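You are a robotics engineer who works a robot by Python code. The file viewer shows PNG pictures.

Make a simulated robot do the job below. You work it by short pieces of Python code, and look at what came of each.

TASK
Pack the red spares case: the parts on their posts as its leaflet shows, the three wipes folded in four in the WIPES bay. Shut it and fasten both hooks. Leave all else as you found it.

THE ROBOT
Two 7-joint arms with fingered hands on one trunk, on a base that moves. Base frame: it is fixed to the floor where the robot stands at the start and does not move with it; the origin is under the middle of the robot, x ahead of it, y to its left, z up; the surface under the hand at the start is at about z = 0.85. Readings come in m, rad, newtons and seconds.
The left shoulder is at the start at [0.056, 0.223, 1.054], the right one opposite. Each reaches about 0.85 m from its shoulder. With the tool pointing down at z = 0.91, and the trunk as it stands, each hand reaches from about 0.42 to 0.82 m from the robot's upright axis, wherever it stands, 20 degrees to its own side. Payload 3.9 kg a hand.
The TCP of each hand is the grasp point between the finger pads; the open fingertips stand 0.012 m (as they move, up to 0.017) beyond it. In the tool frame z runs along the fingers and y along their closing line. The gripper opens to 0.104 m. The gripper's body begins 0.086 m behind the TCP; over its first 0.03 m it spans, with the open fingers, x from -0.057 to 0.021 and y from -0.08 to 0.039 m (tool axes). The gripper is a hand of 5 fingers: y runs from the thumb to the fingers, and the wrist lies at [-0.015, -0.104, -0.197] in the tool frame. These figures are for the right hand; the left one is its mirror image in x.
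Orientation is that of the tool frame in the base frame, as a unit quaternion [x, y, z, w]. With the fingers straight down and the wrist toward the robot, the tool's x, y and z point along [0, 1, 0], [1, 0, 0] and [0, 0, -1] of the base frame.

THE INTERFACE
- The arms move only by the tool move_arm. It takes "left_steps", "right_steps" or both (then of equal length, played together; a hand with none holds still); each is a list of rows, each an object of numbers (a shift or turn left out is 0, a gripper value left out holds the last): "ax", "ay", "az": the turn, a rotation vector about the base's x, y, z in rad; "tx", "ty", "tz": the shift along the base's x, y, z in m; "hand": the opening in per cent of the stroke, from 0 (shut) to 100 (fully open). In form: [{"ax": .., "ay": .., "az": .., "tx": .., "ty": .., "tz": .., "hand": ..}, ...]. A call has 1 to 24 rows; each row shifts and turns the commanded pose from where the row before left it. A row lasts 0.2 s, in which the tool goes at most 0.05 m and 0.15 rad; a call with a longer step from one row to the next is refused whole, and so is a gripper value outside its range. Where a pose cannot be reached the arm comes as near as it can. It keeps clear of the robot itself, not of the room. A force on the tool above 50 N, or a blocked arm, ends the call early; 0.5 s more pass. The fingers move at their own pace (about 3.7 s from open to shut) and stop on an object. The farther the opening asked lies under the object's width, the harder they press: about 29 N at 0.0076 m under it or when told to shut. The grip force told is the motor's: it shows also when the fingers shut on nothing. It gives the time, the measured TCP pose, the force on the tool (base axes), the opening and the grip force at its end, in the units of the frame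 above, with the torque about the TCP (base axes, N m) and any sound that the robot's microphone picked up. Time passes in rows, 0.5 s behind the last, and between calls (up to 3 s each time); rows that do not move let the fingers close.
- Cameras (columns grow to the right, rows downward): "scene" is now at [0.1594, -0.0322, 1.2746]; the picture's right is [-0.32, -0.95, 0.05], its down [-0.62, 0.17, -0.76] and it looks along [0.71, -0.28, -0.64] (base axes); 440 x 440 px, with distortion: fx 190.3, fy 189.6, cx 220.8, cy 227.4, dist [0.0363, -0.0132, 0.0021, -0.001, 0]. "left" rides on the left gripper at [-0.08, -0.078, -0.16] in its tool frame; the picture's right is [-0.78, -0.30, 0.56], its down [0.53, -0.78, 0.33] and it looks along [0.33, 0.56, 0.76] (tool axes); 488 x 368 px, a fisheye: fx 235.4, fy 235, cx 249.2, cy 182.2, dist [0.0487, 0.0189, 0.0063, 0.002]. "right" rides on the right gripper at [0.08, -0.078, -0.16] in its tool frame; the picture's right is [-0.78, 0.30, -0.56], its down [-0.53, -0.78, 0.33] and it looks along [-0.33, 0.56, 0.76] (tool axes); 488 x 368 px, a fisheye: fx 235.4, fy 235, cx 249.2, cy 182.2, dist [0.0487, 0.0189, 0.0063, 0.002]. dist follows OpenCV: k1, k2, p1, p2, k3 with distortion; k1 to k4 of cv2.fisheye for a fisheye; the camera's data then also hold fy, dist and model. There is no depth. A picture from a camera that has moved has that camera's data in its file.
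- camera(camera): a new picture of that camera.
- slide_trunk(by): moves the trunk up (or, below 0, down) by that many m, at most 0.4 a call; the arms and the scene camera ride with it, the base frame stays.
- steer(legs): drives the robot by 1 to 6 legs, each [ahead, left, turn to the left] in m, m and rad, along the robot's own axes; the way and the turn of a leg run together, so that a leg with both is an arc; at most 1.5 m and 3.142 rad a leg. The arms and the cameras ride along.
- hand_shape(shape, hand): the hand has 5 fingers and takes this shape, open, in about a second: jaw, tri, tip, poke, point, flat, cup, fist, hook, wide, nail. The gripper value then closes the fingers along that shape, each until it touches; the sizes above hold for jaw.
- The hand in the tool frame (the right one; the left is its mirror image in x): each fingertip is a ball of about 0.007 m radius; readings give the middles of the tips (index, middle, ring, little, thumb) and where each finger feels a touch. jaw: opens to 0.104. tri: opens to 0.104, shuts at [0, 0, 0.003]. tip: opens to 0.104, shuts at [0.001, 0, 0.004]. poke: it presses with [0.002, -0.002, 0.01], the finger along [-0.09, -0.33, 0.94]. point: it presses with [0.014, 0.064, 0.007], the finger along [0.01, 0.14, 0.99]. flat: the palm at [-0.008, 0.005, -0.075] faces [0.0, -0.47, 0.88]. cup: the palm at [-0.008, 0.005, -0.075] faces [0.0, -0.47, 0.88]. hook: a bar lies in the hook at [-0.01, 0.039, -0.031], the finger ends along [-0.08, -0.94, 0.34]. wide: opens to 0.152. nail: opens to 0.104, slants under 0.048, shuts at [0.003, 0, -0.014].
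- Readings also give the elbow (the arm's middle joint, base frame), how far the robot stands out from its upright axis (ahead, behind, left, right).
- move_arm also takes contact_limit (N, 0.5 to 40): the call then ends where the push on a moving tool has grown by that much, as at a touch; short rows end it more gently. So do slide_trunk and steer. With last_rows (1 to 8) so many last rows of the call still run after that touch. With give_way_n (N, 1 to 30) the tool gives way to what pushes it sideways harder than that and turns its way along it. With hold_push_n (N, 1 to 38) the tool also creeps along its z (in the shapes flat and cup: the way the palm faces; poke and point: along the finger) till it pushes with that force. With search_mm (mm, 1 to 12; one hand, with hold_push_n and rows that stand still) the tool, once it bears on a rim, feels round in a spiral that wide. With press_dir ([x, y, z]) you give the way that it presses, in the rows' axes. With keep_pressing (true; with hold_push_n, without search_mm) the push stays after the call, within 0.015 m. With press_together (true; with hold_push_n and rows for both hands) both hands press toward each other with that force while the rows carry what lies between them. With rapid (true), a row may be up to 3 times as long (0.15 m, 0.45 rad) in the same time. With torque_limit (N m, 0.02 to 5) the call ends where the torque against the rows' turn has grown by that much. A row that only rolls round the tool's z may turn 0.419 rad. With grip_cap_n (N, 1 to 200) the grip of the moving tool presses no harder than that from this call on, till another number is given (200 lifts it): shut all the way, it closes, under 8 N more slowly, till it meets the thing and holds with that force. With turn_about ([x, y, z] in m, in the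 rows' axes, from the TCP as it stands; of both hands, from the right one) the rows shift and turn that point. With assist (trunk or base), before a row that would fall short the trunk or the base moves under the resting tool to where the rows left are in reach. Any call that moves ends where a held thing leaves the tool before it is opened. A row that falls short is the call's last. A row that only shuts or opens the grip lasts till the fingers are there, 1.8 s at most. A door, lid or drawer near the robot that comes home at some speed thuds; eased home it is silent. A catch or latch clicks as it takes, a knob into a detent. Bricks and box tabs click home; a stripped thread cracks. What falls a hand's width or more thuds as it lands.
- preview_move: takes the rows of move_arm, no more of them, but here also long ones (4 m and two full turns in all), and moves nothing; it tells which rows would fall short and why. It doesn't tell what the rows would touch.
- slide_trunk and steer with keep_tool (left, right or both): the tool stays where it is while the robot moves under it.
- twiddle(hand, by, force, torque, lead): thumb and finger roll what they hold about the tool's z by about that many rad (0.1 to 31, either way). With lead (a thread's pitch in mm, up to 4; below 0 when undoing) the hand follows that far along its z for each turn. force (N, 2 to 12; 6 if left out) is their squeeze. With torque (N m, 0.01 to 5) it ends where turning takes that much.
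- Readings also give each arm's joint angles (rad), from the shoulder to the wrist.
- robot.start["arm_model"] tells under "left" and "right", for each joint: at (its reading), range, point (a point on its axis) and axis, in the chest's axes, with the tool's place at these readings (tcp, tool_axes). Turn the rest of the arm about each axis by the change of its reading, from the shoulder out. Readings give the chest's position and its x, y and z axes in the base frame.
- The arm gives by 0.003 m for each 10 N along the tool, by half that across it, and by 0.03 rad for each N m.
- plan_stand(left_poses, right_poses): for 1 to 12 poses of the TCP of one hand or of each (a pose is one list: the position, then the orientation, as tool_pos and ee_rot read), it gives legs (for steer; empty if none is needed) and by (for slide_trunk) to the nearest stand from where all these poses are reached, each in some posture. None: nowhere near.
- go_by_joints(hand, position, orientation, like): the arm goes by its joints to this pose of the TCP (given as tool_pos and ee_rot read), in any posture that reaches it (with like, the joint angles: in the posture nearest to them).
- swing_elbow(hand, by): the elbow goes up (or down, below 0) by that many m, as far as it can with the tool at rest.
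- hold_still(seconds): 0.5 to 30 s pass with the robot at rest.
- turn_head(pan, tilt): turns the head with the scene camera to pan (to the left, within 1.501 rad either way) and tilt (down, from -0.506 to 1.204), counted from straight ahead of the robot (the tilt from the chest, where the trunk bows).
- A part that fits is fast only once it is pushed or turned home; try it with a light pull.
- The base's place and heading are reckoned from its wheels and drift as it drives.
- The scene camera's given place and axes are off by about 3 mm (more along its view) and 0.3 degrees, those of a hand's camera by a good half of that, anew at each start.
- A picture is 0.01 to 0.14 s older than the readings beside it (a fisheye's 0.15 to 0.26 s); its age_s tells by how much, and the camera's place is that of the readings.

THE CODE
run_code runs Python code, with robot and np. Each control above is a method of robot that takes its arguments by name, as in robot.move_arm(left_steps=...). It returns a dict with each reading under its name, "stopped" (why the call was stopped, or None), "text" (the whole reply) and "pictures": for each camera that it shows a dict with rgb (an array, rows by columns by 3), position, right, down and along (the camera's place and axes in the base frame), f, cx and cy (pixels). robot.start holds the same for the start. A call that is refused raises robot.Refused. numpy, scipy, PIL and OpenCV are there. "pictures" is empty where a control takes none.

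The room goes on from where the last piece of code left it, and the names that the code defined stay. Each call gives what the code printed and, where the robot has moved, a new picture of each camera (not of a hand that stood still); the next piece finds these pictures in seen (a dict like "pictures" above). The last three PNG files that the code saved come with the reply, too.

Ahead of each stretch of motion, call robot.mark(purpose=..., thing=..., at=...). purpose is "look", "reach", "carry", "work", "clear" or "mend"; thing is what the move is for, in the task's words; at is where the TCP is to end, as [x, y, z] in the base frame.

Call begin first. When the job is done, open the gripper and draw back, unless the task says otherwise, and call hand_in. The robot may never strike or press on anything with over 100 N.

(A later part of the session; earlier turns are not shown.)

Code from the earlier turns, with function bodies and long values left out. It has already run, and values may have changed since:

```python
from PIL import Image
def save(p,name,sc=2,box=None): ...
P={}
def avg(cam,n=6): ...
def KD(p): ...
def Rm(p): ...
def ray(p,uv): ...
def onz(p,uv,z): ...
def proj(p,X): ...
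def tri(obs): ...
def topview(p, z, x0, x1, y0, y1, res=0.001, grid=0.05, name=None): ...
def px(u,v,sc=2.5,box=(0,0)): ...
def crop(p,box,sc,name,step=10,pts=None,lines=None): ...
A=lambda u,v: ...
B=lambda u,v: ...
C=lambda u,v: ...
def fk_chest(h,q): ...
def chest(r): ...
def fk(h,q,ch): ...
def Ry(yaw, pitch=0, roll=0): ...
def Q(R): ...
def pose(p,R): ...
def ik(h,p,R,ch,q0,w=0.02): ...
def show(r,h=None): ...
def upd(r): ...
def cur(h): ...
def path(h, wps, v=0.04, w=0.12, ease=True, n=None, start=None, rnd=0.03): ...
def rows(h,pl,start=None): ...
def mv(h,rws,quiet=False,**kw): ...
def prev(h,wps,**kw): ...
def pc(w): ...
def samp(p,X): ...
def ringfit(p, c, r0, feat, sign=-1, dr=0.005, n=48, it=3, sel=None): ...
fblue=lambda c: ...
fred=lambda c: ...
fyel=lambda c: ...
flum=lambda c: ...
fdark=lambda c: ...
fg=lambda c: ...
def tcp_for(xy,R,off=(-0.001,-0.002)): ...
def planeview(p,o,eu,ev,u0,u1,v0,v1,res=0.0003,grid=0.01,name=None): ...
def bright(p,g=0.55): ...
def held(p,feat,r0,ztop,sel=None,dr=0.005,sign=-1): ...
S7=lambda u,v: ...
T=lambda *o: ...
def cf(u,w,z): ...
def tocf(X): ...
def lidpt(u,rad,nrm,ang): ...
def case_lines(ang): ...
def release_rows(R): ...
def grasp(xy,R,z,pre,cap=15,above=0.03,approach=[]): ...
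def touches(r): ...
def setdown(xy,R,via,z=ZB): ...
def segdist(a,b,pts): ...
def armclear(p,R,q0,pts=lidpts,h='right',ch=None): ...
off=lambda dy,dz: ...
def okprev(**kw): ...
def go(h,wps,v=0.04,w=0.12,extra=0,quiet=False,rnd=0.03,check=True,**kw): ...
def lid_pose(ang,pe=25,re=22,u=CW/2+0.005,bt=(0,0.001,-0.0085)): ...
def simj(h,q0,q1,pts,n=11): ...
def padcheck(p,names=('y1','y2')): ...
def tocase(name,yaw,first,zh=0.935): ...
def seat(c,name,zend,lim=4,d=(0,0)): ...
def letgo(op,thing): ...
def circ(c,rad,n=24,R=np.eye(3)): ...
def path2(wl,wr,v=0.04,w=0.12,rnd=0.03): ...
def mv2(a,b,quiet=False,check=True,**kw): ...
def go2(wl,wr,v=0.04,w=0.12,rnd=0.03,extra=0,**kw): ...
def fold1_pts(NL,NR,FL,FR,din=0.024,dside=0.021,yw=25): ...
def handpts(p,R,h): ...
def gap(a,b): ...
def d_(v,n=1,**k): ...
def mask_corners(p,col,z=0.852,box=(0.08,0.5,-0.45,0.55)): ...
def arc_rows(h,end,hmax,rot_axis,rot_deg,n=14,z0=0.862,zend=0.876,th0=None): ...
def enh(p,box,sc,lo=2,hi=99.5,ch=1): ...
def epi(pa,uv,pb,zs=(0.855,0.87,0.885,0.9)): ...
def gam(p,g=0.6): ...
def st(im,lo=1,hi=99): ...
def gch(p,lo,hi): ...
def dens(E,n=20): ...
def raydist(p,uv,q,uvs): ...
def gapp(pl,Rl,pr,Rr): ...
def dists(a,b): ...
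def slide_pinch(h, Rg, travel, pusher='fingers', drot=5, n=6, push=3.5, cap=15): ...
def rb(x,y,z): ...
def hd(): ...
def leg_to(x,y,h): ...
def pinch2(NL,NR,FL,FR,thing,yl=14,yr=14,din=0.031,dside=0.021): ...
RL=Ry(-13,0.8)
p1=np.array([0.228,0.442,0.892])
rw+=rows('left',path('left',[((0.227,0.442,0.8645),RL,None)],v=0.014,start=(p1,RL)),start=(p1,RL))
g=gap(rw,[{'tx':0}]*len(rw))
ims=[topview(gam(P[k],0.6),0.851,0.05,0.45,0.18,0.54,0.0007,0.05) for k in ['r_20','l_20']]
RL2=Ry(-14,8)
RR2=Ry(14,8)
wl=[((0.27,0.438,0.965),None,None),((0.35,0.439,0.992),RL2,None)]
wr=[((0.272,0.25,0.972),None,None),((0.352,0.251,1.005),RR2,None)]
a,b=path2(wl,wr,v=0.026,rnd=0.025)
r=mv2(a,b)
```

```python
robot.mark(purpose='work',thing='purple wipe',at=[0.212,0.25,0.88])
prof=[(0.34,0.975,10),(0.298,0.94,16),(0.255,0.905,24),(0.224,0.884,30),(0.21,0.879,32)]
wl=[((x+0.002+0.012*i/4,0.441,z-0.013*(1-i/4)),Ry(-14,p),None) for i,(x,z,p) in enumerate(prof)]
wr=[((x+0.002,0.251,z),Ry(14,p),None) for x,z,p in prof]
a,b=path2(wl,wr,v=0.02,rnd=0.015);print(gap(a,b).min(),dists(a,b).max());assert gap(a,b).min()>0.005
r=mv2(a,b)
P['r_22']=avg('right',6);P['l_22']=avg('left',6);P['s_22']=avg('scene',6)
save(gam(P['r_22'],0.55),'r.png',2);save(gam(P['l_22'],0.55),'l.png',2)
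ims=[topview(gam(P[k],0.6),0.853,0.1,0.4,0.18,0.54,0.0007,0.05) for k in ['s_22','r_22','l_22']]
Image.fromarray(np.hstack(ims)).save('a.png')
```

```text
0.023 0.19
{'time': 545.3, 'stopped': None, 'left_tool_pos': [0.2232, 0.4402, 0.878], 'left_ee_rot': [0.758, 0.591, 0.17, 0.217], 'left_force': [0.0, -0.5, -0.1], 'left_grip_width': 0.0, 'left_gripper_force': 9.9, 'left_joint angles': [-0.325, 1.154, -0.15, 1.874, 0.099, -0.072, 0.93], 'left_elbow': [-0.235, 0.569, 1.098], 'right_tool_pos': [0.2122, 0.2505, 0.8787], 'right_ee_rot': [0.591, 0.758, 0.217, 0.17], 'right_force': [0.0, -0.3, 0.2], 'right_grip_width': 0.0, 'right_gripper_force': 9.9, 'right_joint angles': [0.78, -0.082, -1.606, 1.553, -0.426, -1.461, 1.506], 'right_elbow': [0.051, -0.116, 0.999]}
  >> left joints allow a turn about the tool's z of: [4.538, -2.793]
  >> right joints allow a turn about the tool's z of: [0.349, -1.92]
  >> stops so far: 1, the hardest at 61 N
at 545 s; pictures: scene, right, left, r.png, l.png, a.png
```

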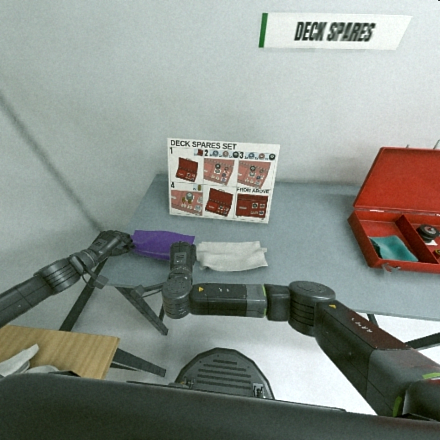

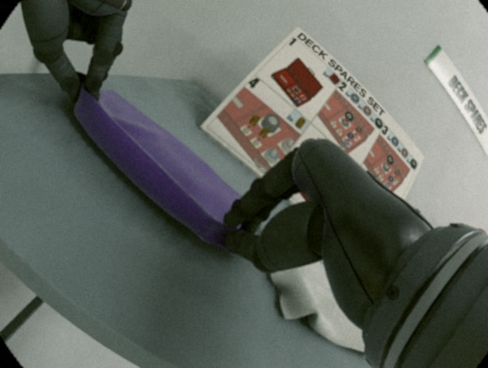

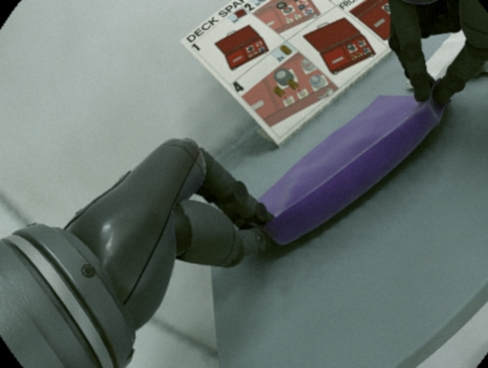

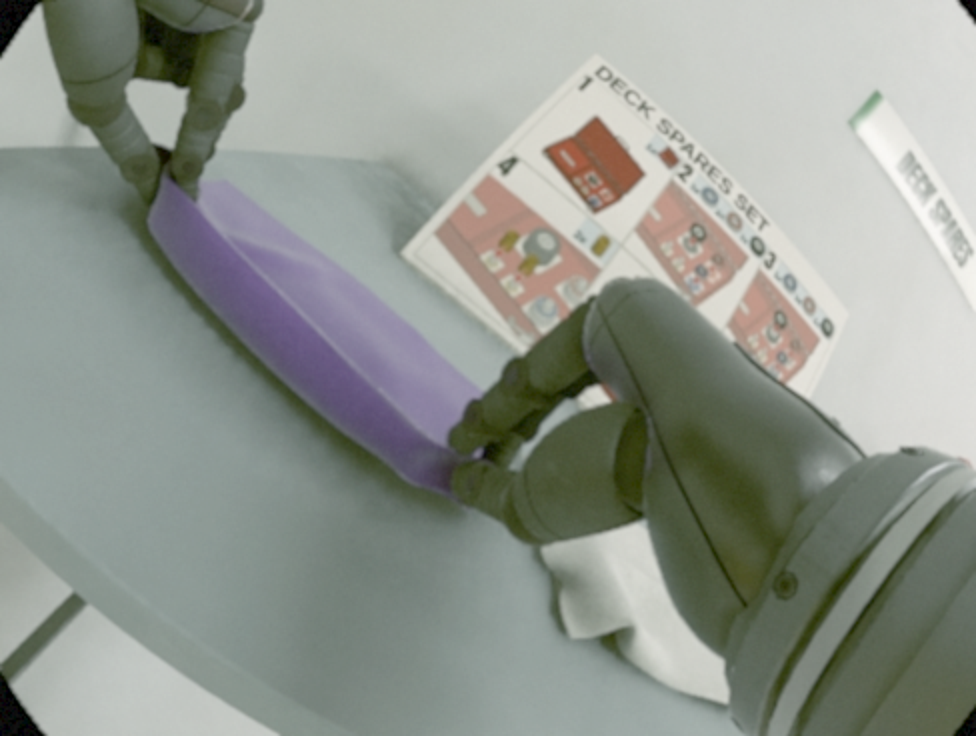

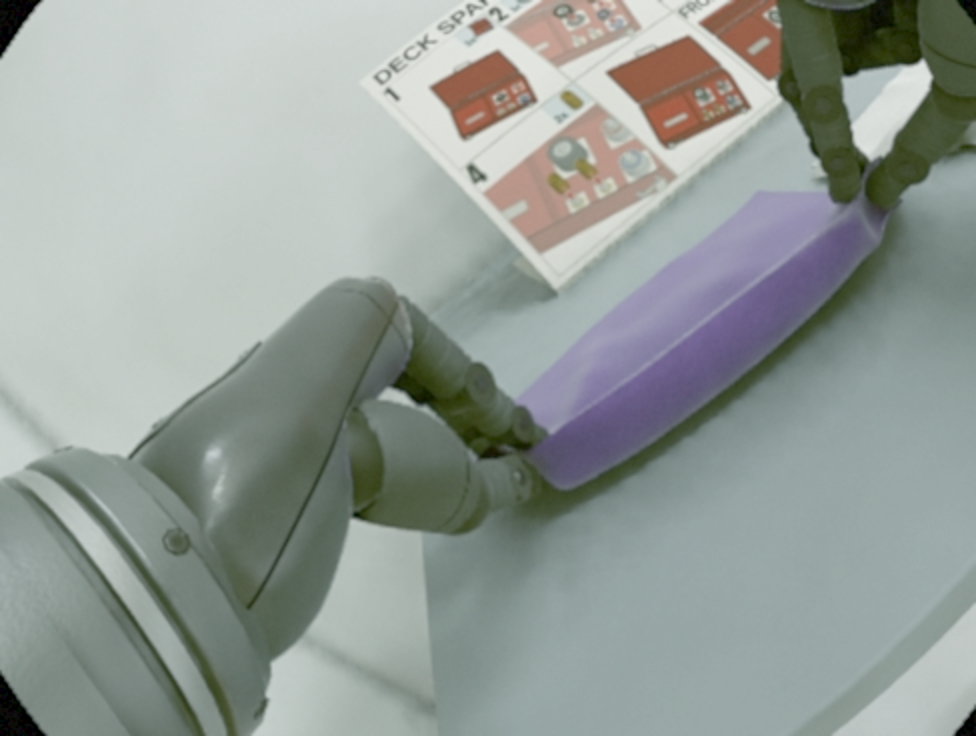

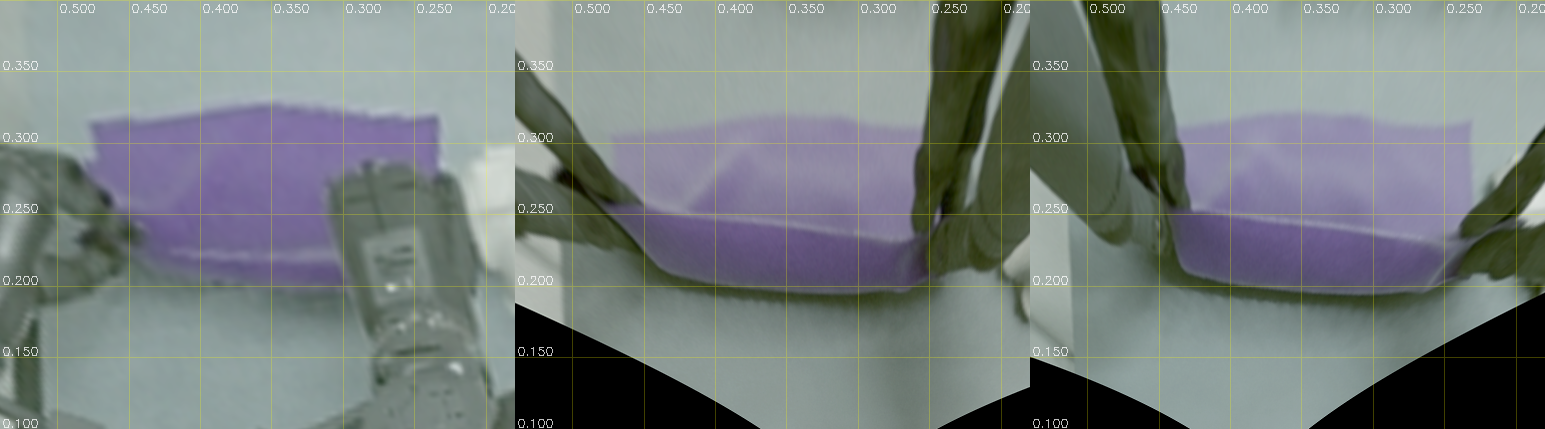

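```python
a=d_([-0.02,0,-0.001],3);b=d_([-0.02,0,-0.001],3)
r=mv2(a,b,quiet=True)
robot.mark(purpose='clear',thing='purple wipe',at=[0.19,0.24,0.93])
o=[dict(tx=-0.001,tz=0.0015,hand=pc(0.026))]*4
r=mv2(o,o,quiet=True)
pl0,_=cur('left');pr0,_=cur('right')
robot.mark(purpose='reach',thing='white wipe',at=[0.243,0.08,0.915])
wl=[(pl0+[-0.008,0,0.035],Ry(-16,26),None),((0.22,0.42,0.95),Ry(-45,10),pc(0.05)),((0.24,0.365,0.94),Ry(-85,2),None)]
wr=[(pr0+[-0.008,0,0.035],Ry(16,26),None),((0.22,0.17,0.95),Ry(45,10),pc(0.05)),((0.243,0.08,0.92),Ry(96,1),None)]
a,b=path2(wl,wr,v=0.035,w=0.13,rnd=0.015);g=gap(a,b);print(g);assert g.min()>0.005
r=mv2(a,b)
P['r_23']=avg('right',8);P['l_23']=avg('left',8);P['s_23']=avg('scene',6)
save(gam(P['r_23'],0.7),'r.png',2);save(gam(P['l_23'],0.55),'l.png',2)
ims=[topview(gam(P[k],0.7),0.854,0.12,0.38,-0.08,0.52,0.0006,0.02) for k in ['s_23','r_23','l_23']]
Image.fromarray(np.vstack(ims)).save('a.png')
```

```text
[0.053 0.072 0.112 0.15  0.172 0.18  0.183 0.182 0.182 0.182 0.183 0.185 0.187 0.188]
{'time': 553.0, 'stopped': None, 'left_tool_pos': [0.2399, 0.3653, 0.9396], 'left_ee_rot': [0.999, 0.044, 0.002, 0.017], 'left_force': [-0.1, 0.1, -0.3], 'left_grip_width': 0.0479, 'left_gripper_force': 0.1, 'left_joint angles': [0.735, 0.883, -0.565, 1.48, 1.679, -1.539, -1.197], 'left_elbow': [-0.051, 0.526, 1.082], 'right_tool_pos': [0.2437, 0.0796, 0.9194], 'right_ee_rot': [-0.051, 0.999, 0.008, 0.0], 'right_force': [0.0, -0.8, 0.1], 'right_grip_width': 0.0493, 'right_gripper_force': 0.0, 'right_joint angles': [1.206, 0.466, -1.4, 1.548, 1.637, -1.016, -0.686], 'right_elbow': [0.115, -0.289, 1.126]}
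  >> left joints allow a turn about the tool's z of: [2.094, -2.443]
  >> right joints allow a turn about the tool's z of: [3.316, -2.443]
  >> stops so far: 1, the hardest at 61 N
at 553 s; pictures: scene, right, left, r.png, l.png, a.png
```

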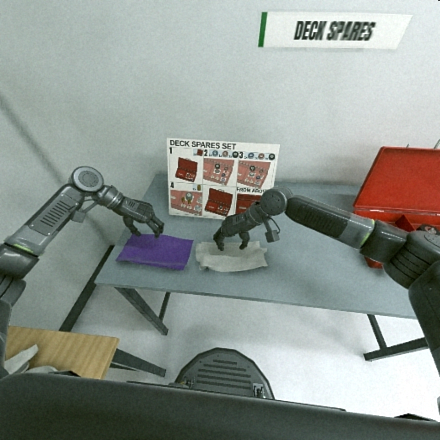

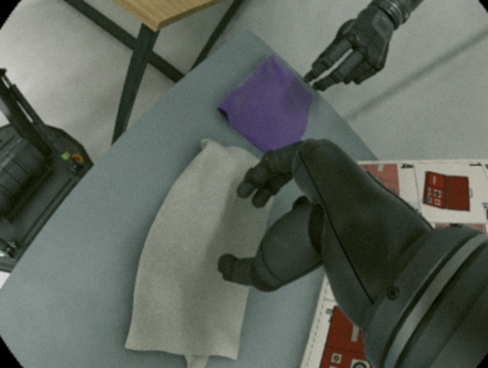

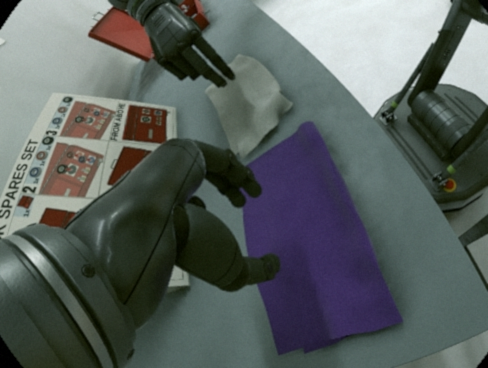

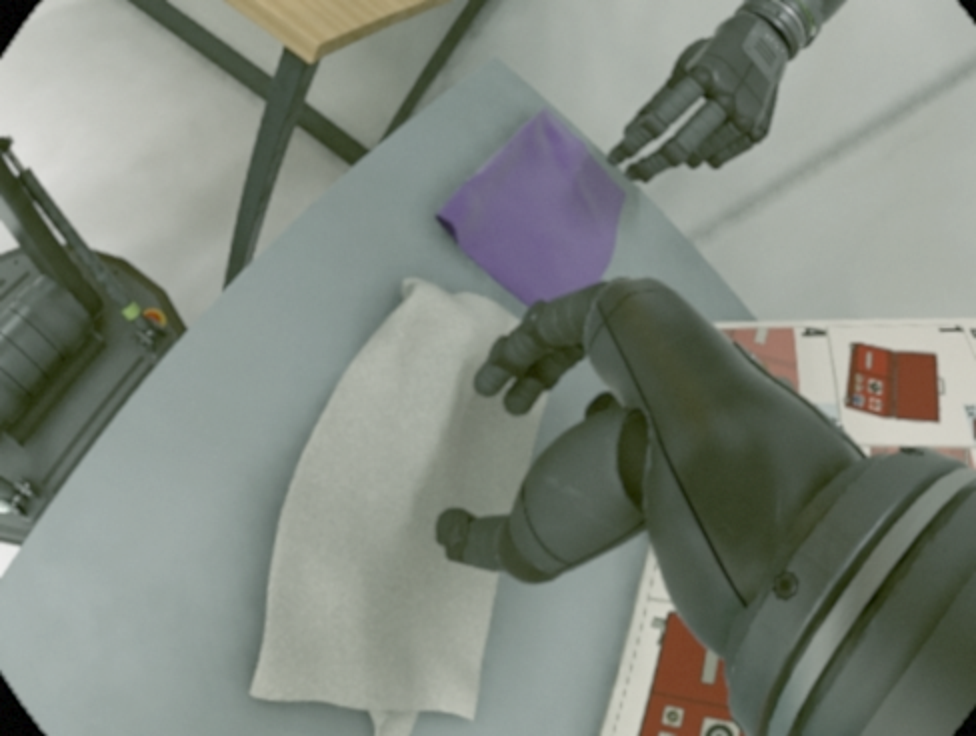

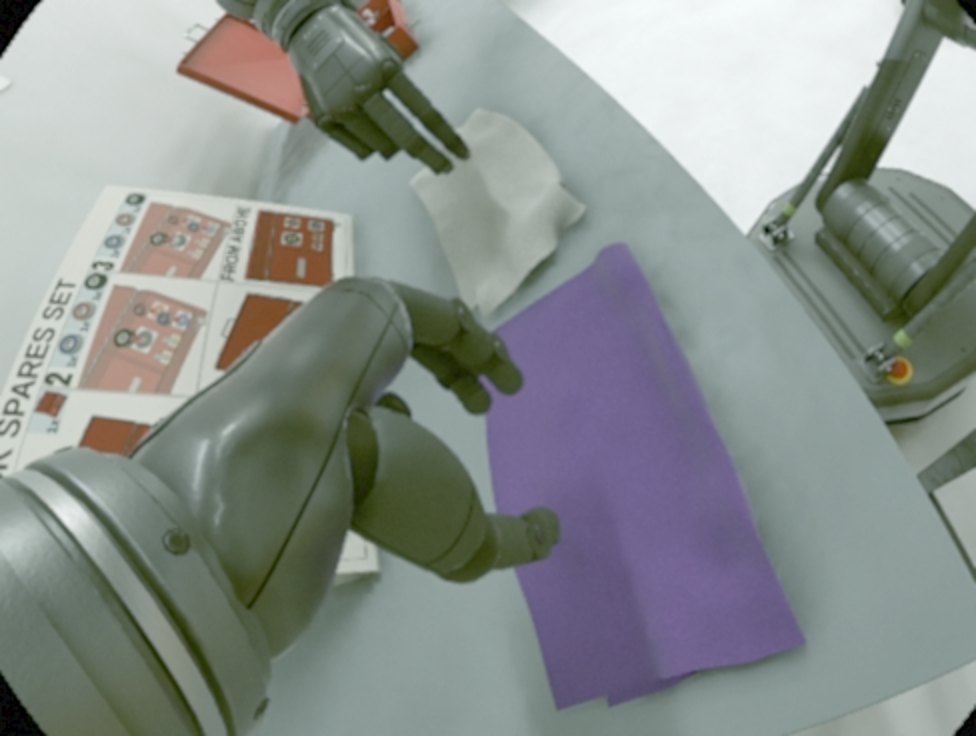

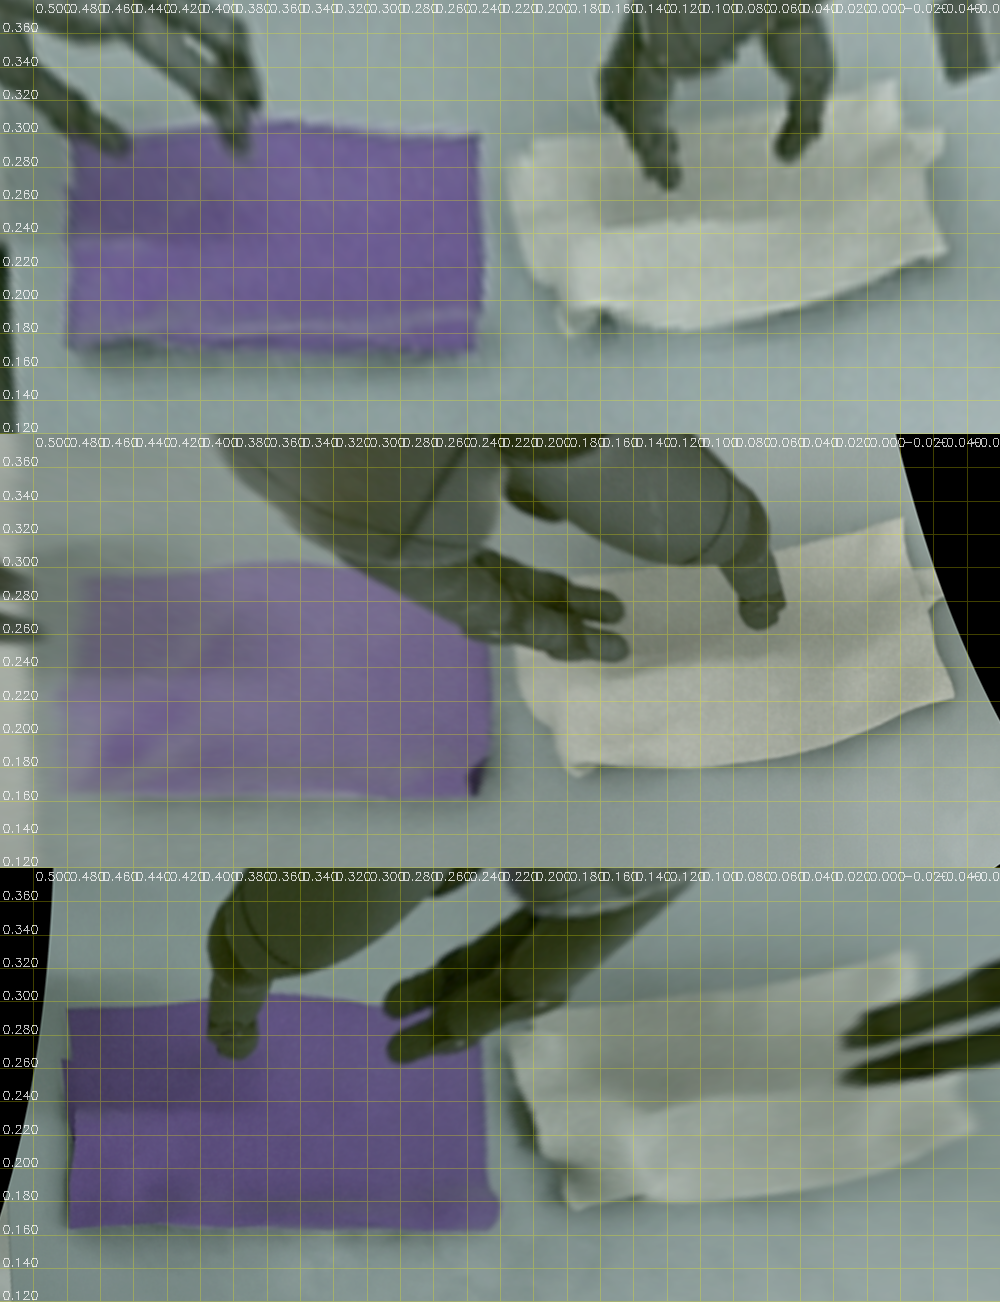

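```python
P['r_23']=avg('right',20);P['l_23']=avg('left',12);P['s_23']=avg('scene',16)
def bch(p,lo,hi,c=2):
    q=dict(p);g=p['rgb'][...,c].astype(float);g=np.clip((g-lo)/(hi-lo),0,1)*255
    q['rgb']=np.dstack([g]*3).astype(np.uint8);return q
print(P['r_23']['rgb'][120,265],P['l_23']['rgb'][250,320],P['s_23']['rgb'][252,160])
crop(bch(P['r_23'],50,130),(210,50,320,165),9,'r.png',step=10)
crop(bch(P['l_23'],45,115),(235,115,410,365),4,'l.png',step=20)
crop(bch(P['s_23'],70,170),(110,228,205,278),11,'s.png',step=10)
```

```text
[ 78  67 108] [59 48 93] [ 75  62 116]
at 553 s; pictures: r.png, l.png, s.png
```

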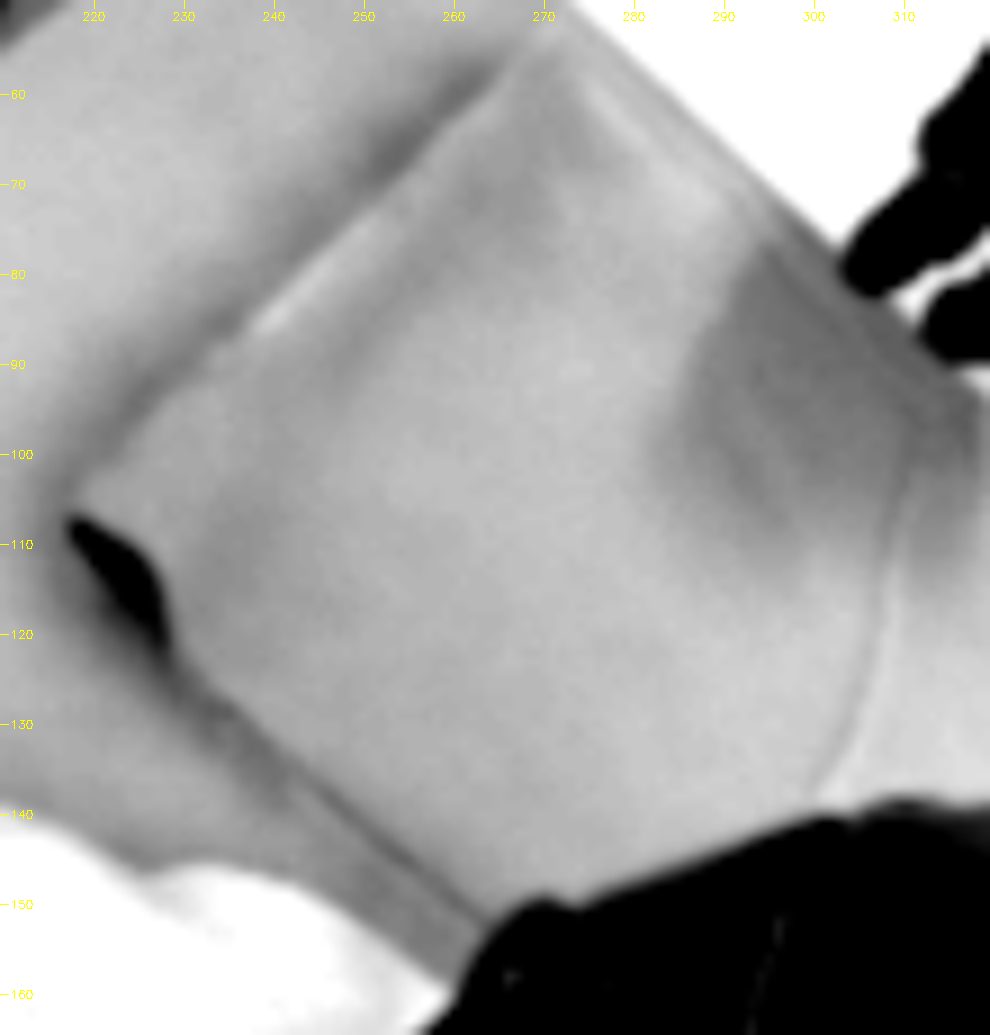

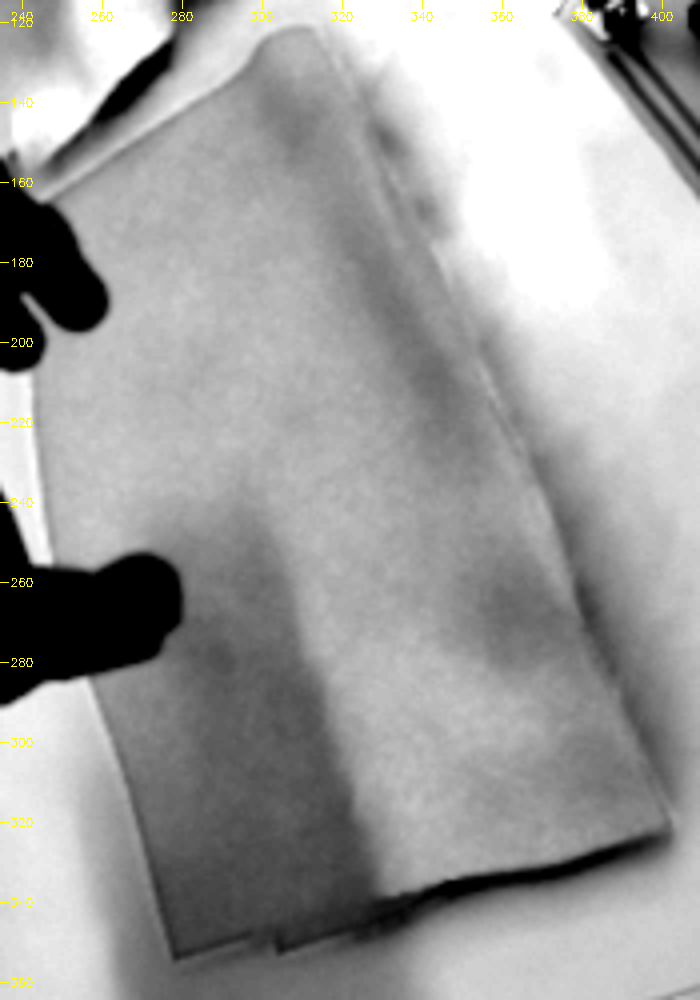

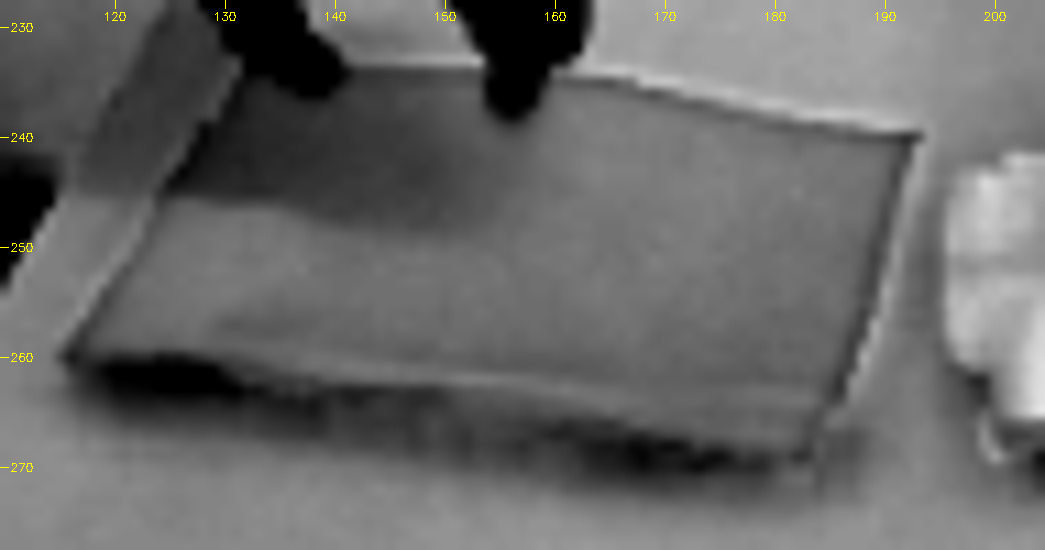

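```python
robot.mark(purpose='work',thing='purple wipe',at=[0.19,0.355,0.863])
Rg=Ry(-90,0.4)
r=go('left',[((0.222,0.356,0.89),Rg,pc(0.09)),((0.218,0.355,0.866),Rg,None)],v=0.012,rnd=0.01,quiet=True)
r=mv('left',[{'tx':0}]*4+d_([-0.027,0,0],5)+[{'tx':0}],hold_push_n=4,quiet=True);print(r['left_tool_pos'],r['left_force'],r['left_fingertips'])
p0,_=cur('left')
r=go('left',[(p0+[0.002,0,0.02],Rg,None),((0.212,0.355,0.90),Rg,pc(0.05))],v=0.012,rnd=0.01)
P['r_24']=avg('right',8);P['l_24']=avg('left',8);P['s_24']=avg('scene',6)
save(gam(P['l_24'],0.55),'l.png',2)
ims=[topview(gam(P[k],0.7),0.854,0.12,0.34,0.2,0.52,0.0006,0.02) for k in ['s_24','r_24','l_24']]
Image.fromarray(np.hstack(ims)).save('a.png')
```

```text
[0.1916, 0.3548, 0.8626] [0.9, -0.1, 3.5] [[-0.0089, 0.0524, 0.0045], [0.0089, 0.0512, 0.0035], [0.0251, -0.006, -0.0565], [0.0371, -0.008, -0.062], [-0.0003, -0.0531, 0.0035]]
{'time': 559.0, 'stopped': None, 'left_tool_pos': [0.2114, 0.3552, 0.8981], 'left_ee_rot': [1.0, 0.0, -0.004, 0.002], 'left_force': [-0.3, 0.2, -0.3], 'left_grip_width': 0.0472, 'left_gripper_force': 0.1, 'left_joint angles': [0.635, 0.888, -0.583, 1.539, 1.648, -1.511, -1.267], 'left_elbow': [-0.068, 0.526, 1.068]}
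  >> left joints allow a turn about the tool's z of: [2.094, -2.618]
  >> stops so far: 1, the hardest at 61 N
at 559 s; pictures: scene, left, l.png, a.png
```

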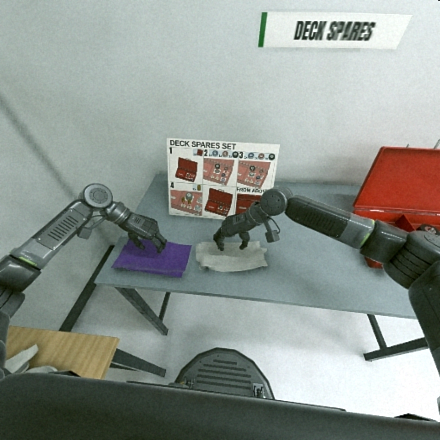

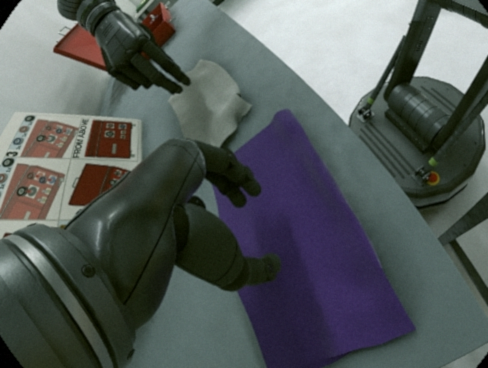

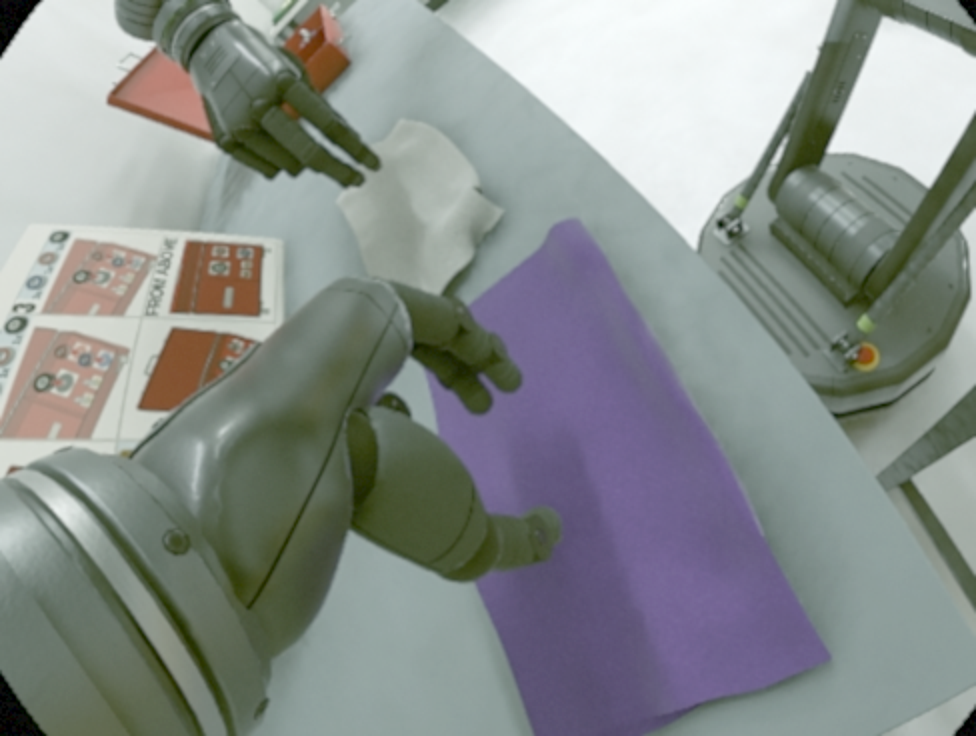

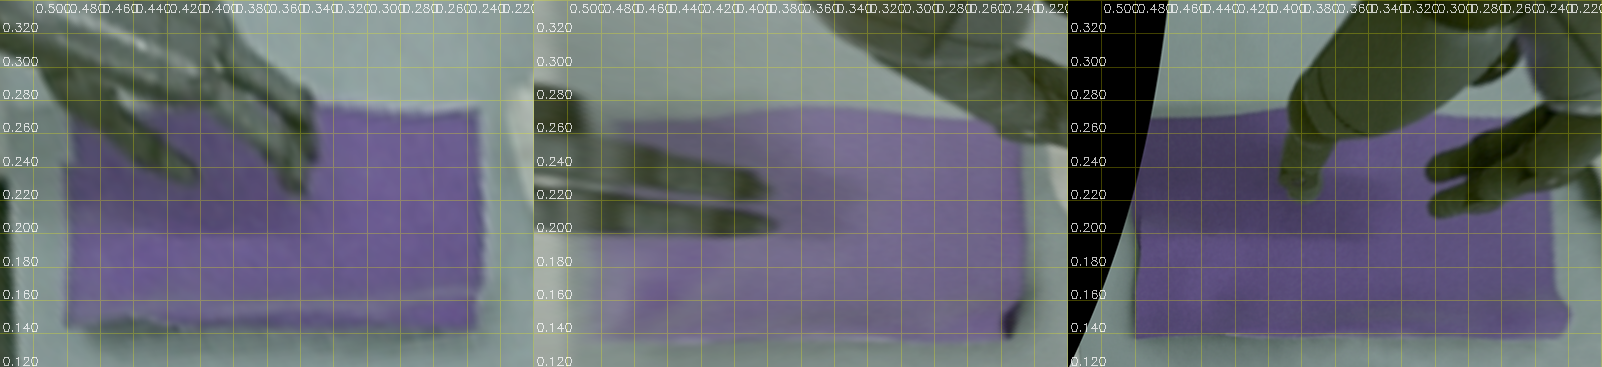

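```python
robot.mark(purpose='reach',thing='white and purple wipes',at=[0.244,0.08,0.863])
RL,RR=Ry(-90,0.4),Ry(98,0.6);pL=np.array([0.198,0.3535]);pR=np.array([0.244,0.080])
a,b=path2([(np.r_[pL,0.885],RL,pc(0.056)),(np.r_[pL,0.866],RL,None)],[(np.r_[pR,0.895],RR,pc(0.056)),(np.r_[pR,0.867],RR,None)],v=0.016,rnd=0.01)
r=mv2(a,b,quiet=True)
o=[{'tx':0}]*5+[{'hand':0}]*3
r=mv2(o,o,check=False,hold_push_n=6,grip_cap_n=12);print(r['left_fingertips'],r['right_fingertips'])
P['r_25']=avg('right',6);P['l_25']=avg('left',6);P['s_25']=avg('scene',6)
save(gam(P['r_25'],0.8),'r.png',2);save(gam(P['l_25'],0.55),'l.png',2)
ims=[topview(gam(P[k],0.7),0.854,0.1,0.36,-0.08,0.52,0.0006,0.02) for k in ['s_25','r_25','l_25']]
Image.fromarray(np.vstack(ims)).save('a.png')
```

```text
{'time': 565.4, 'stopped': None, 'left_tool_pos': [0.1982, 0.3528, 0.864], 'left_ee_rot': [1.0, 0.0, 0.002, 0.006], 'left_force': [-0.7, 0.0, 5.6], 'left_grip_width': 0.0, 'left_gripper_force': 11.7, 'left_joint angles': [0.546, 0.892, -0.579, 1.543, 1.632, -1.438, -1.321], 'left_elbow': [-0.083, 0.526, 1.057], 'right_tool_pos': [0.2438, 0.0808, 0.8643], 'right_ee_rot': [-0.072, 0.997, 0.004, 0.001], 'right_force': [-1.0, -1.4, 6.2], 'right_grip_width': 0.0, 'right_gripper_force': 12.6, 'right_joint angles': [1.115, 0.419, -1.414, 1.438, 1.62, -0.983, -0.822], 'right_elbow': [0.109, -0.275, 1.098]}
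  >> left joints allow a turn about the tool's z of: [2.094, -3.142]
  >> right joints allow a turn about the tool's z of: [3.491, -2.269]
  >> stops so far: 1, the hardest at 61 N
[[-0.008, -0.0008, 0.0028], [0.013, -0.0003, 0.004], [0.0248, -0.0064, -0.0643], [0.0373, -0.0073, -0.0708], [0.0001, -0.0143, 0.0042]] [[0.0091, 0.0013, 0.004], [-0.0087, 0.004, 0.0038], [-0.0248, -0.0047, -0.0654], [-0.0373, -0.005, -0.0694], [-0.0004, -0.0132, 0.005]]
at 565 s; pictures: scene, right, left, r.png, l.png, a.png
```

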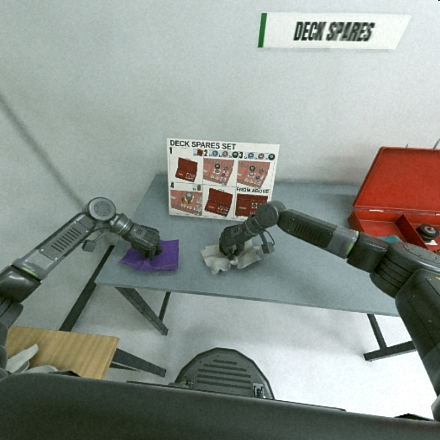

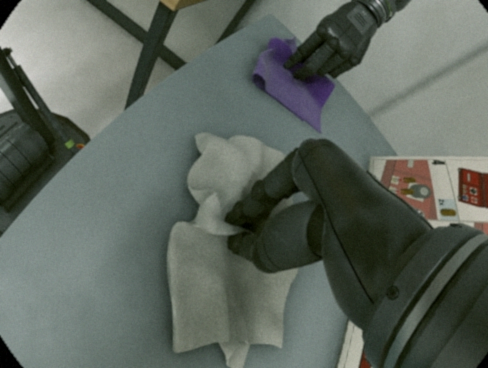

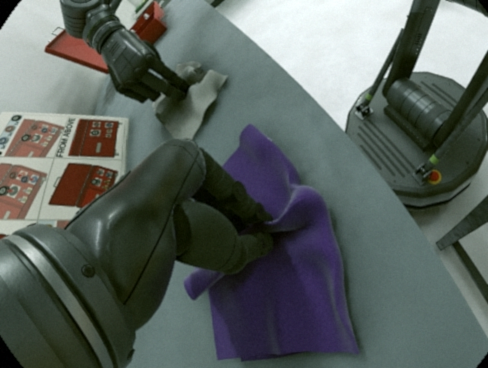

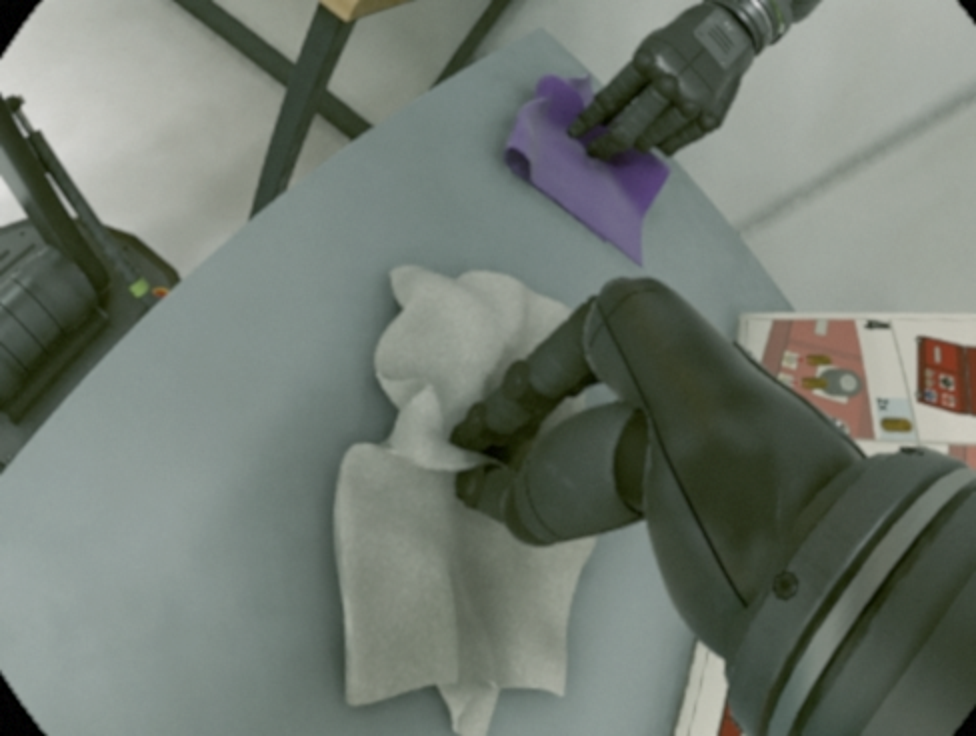

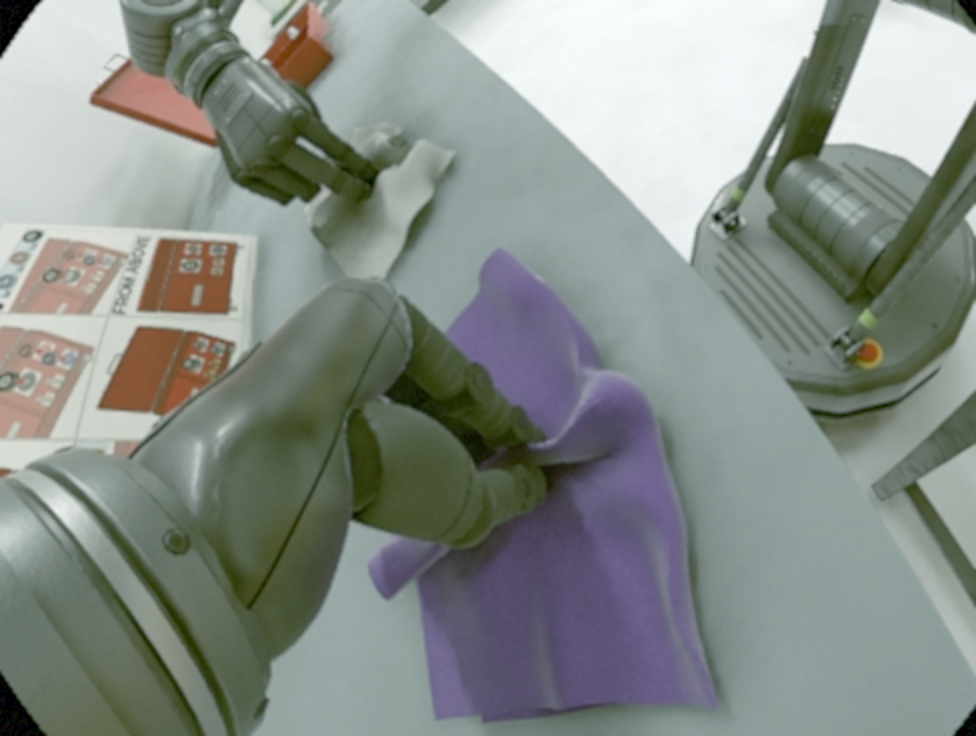

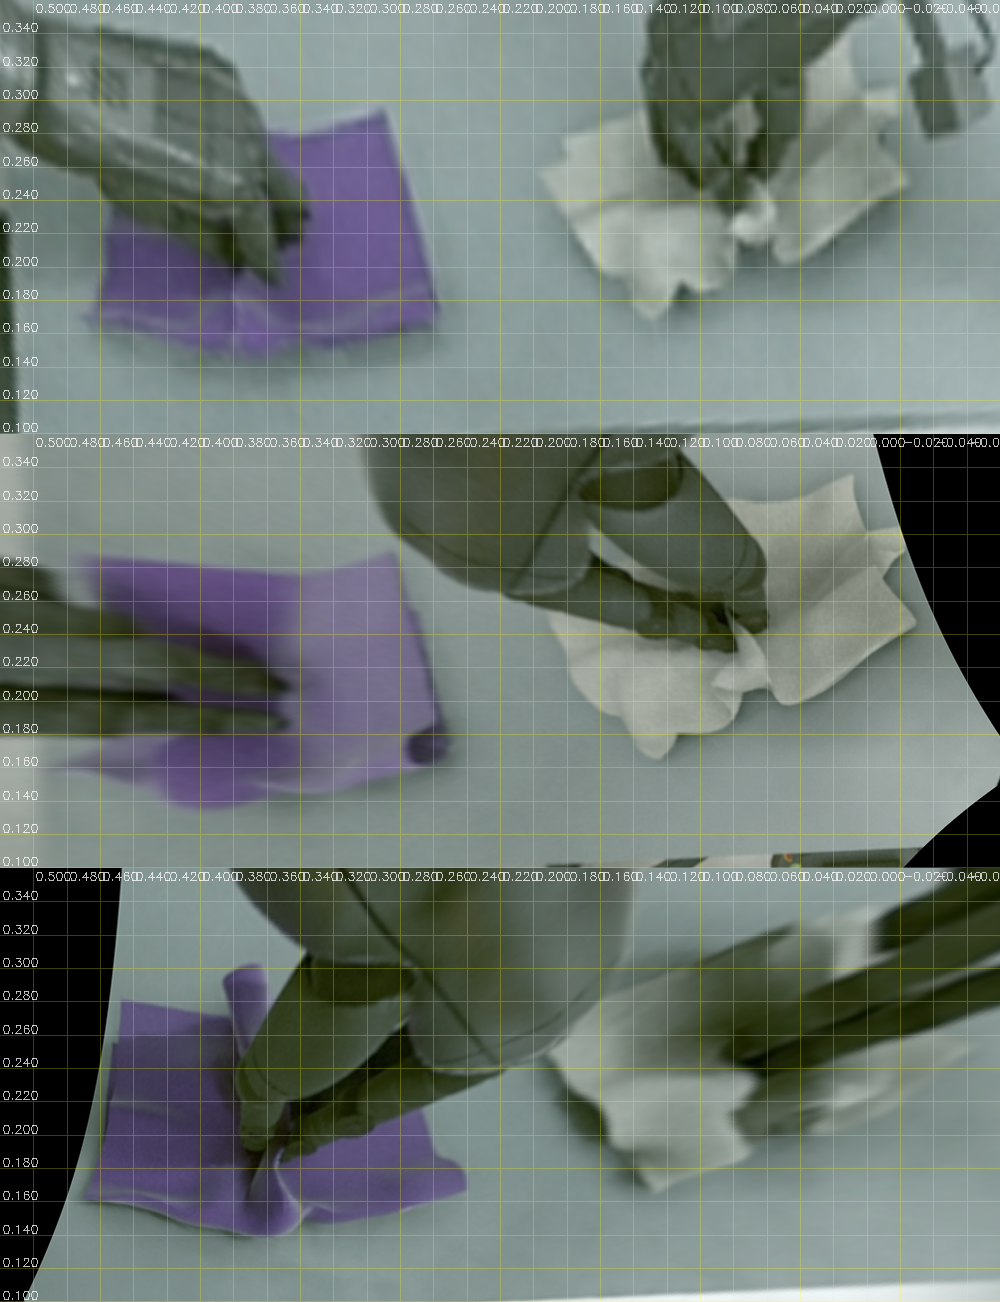

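```python
P['n0s']=avg('scene',3);P['n0l']=avg('left',2);P['n0r']=avg('right',2)
save(P['n0s'],'a.png',2);save(P['n0l'],'b.png',2);save(P['n0r'],'c.png',2)
```

```text
at 565 s; pictures: a.png, b.png, c.png
```

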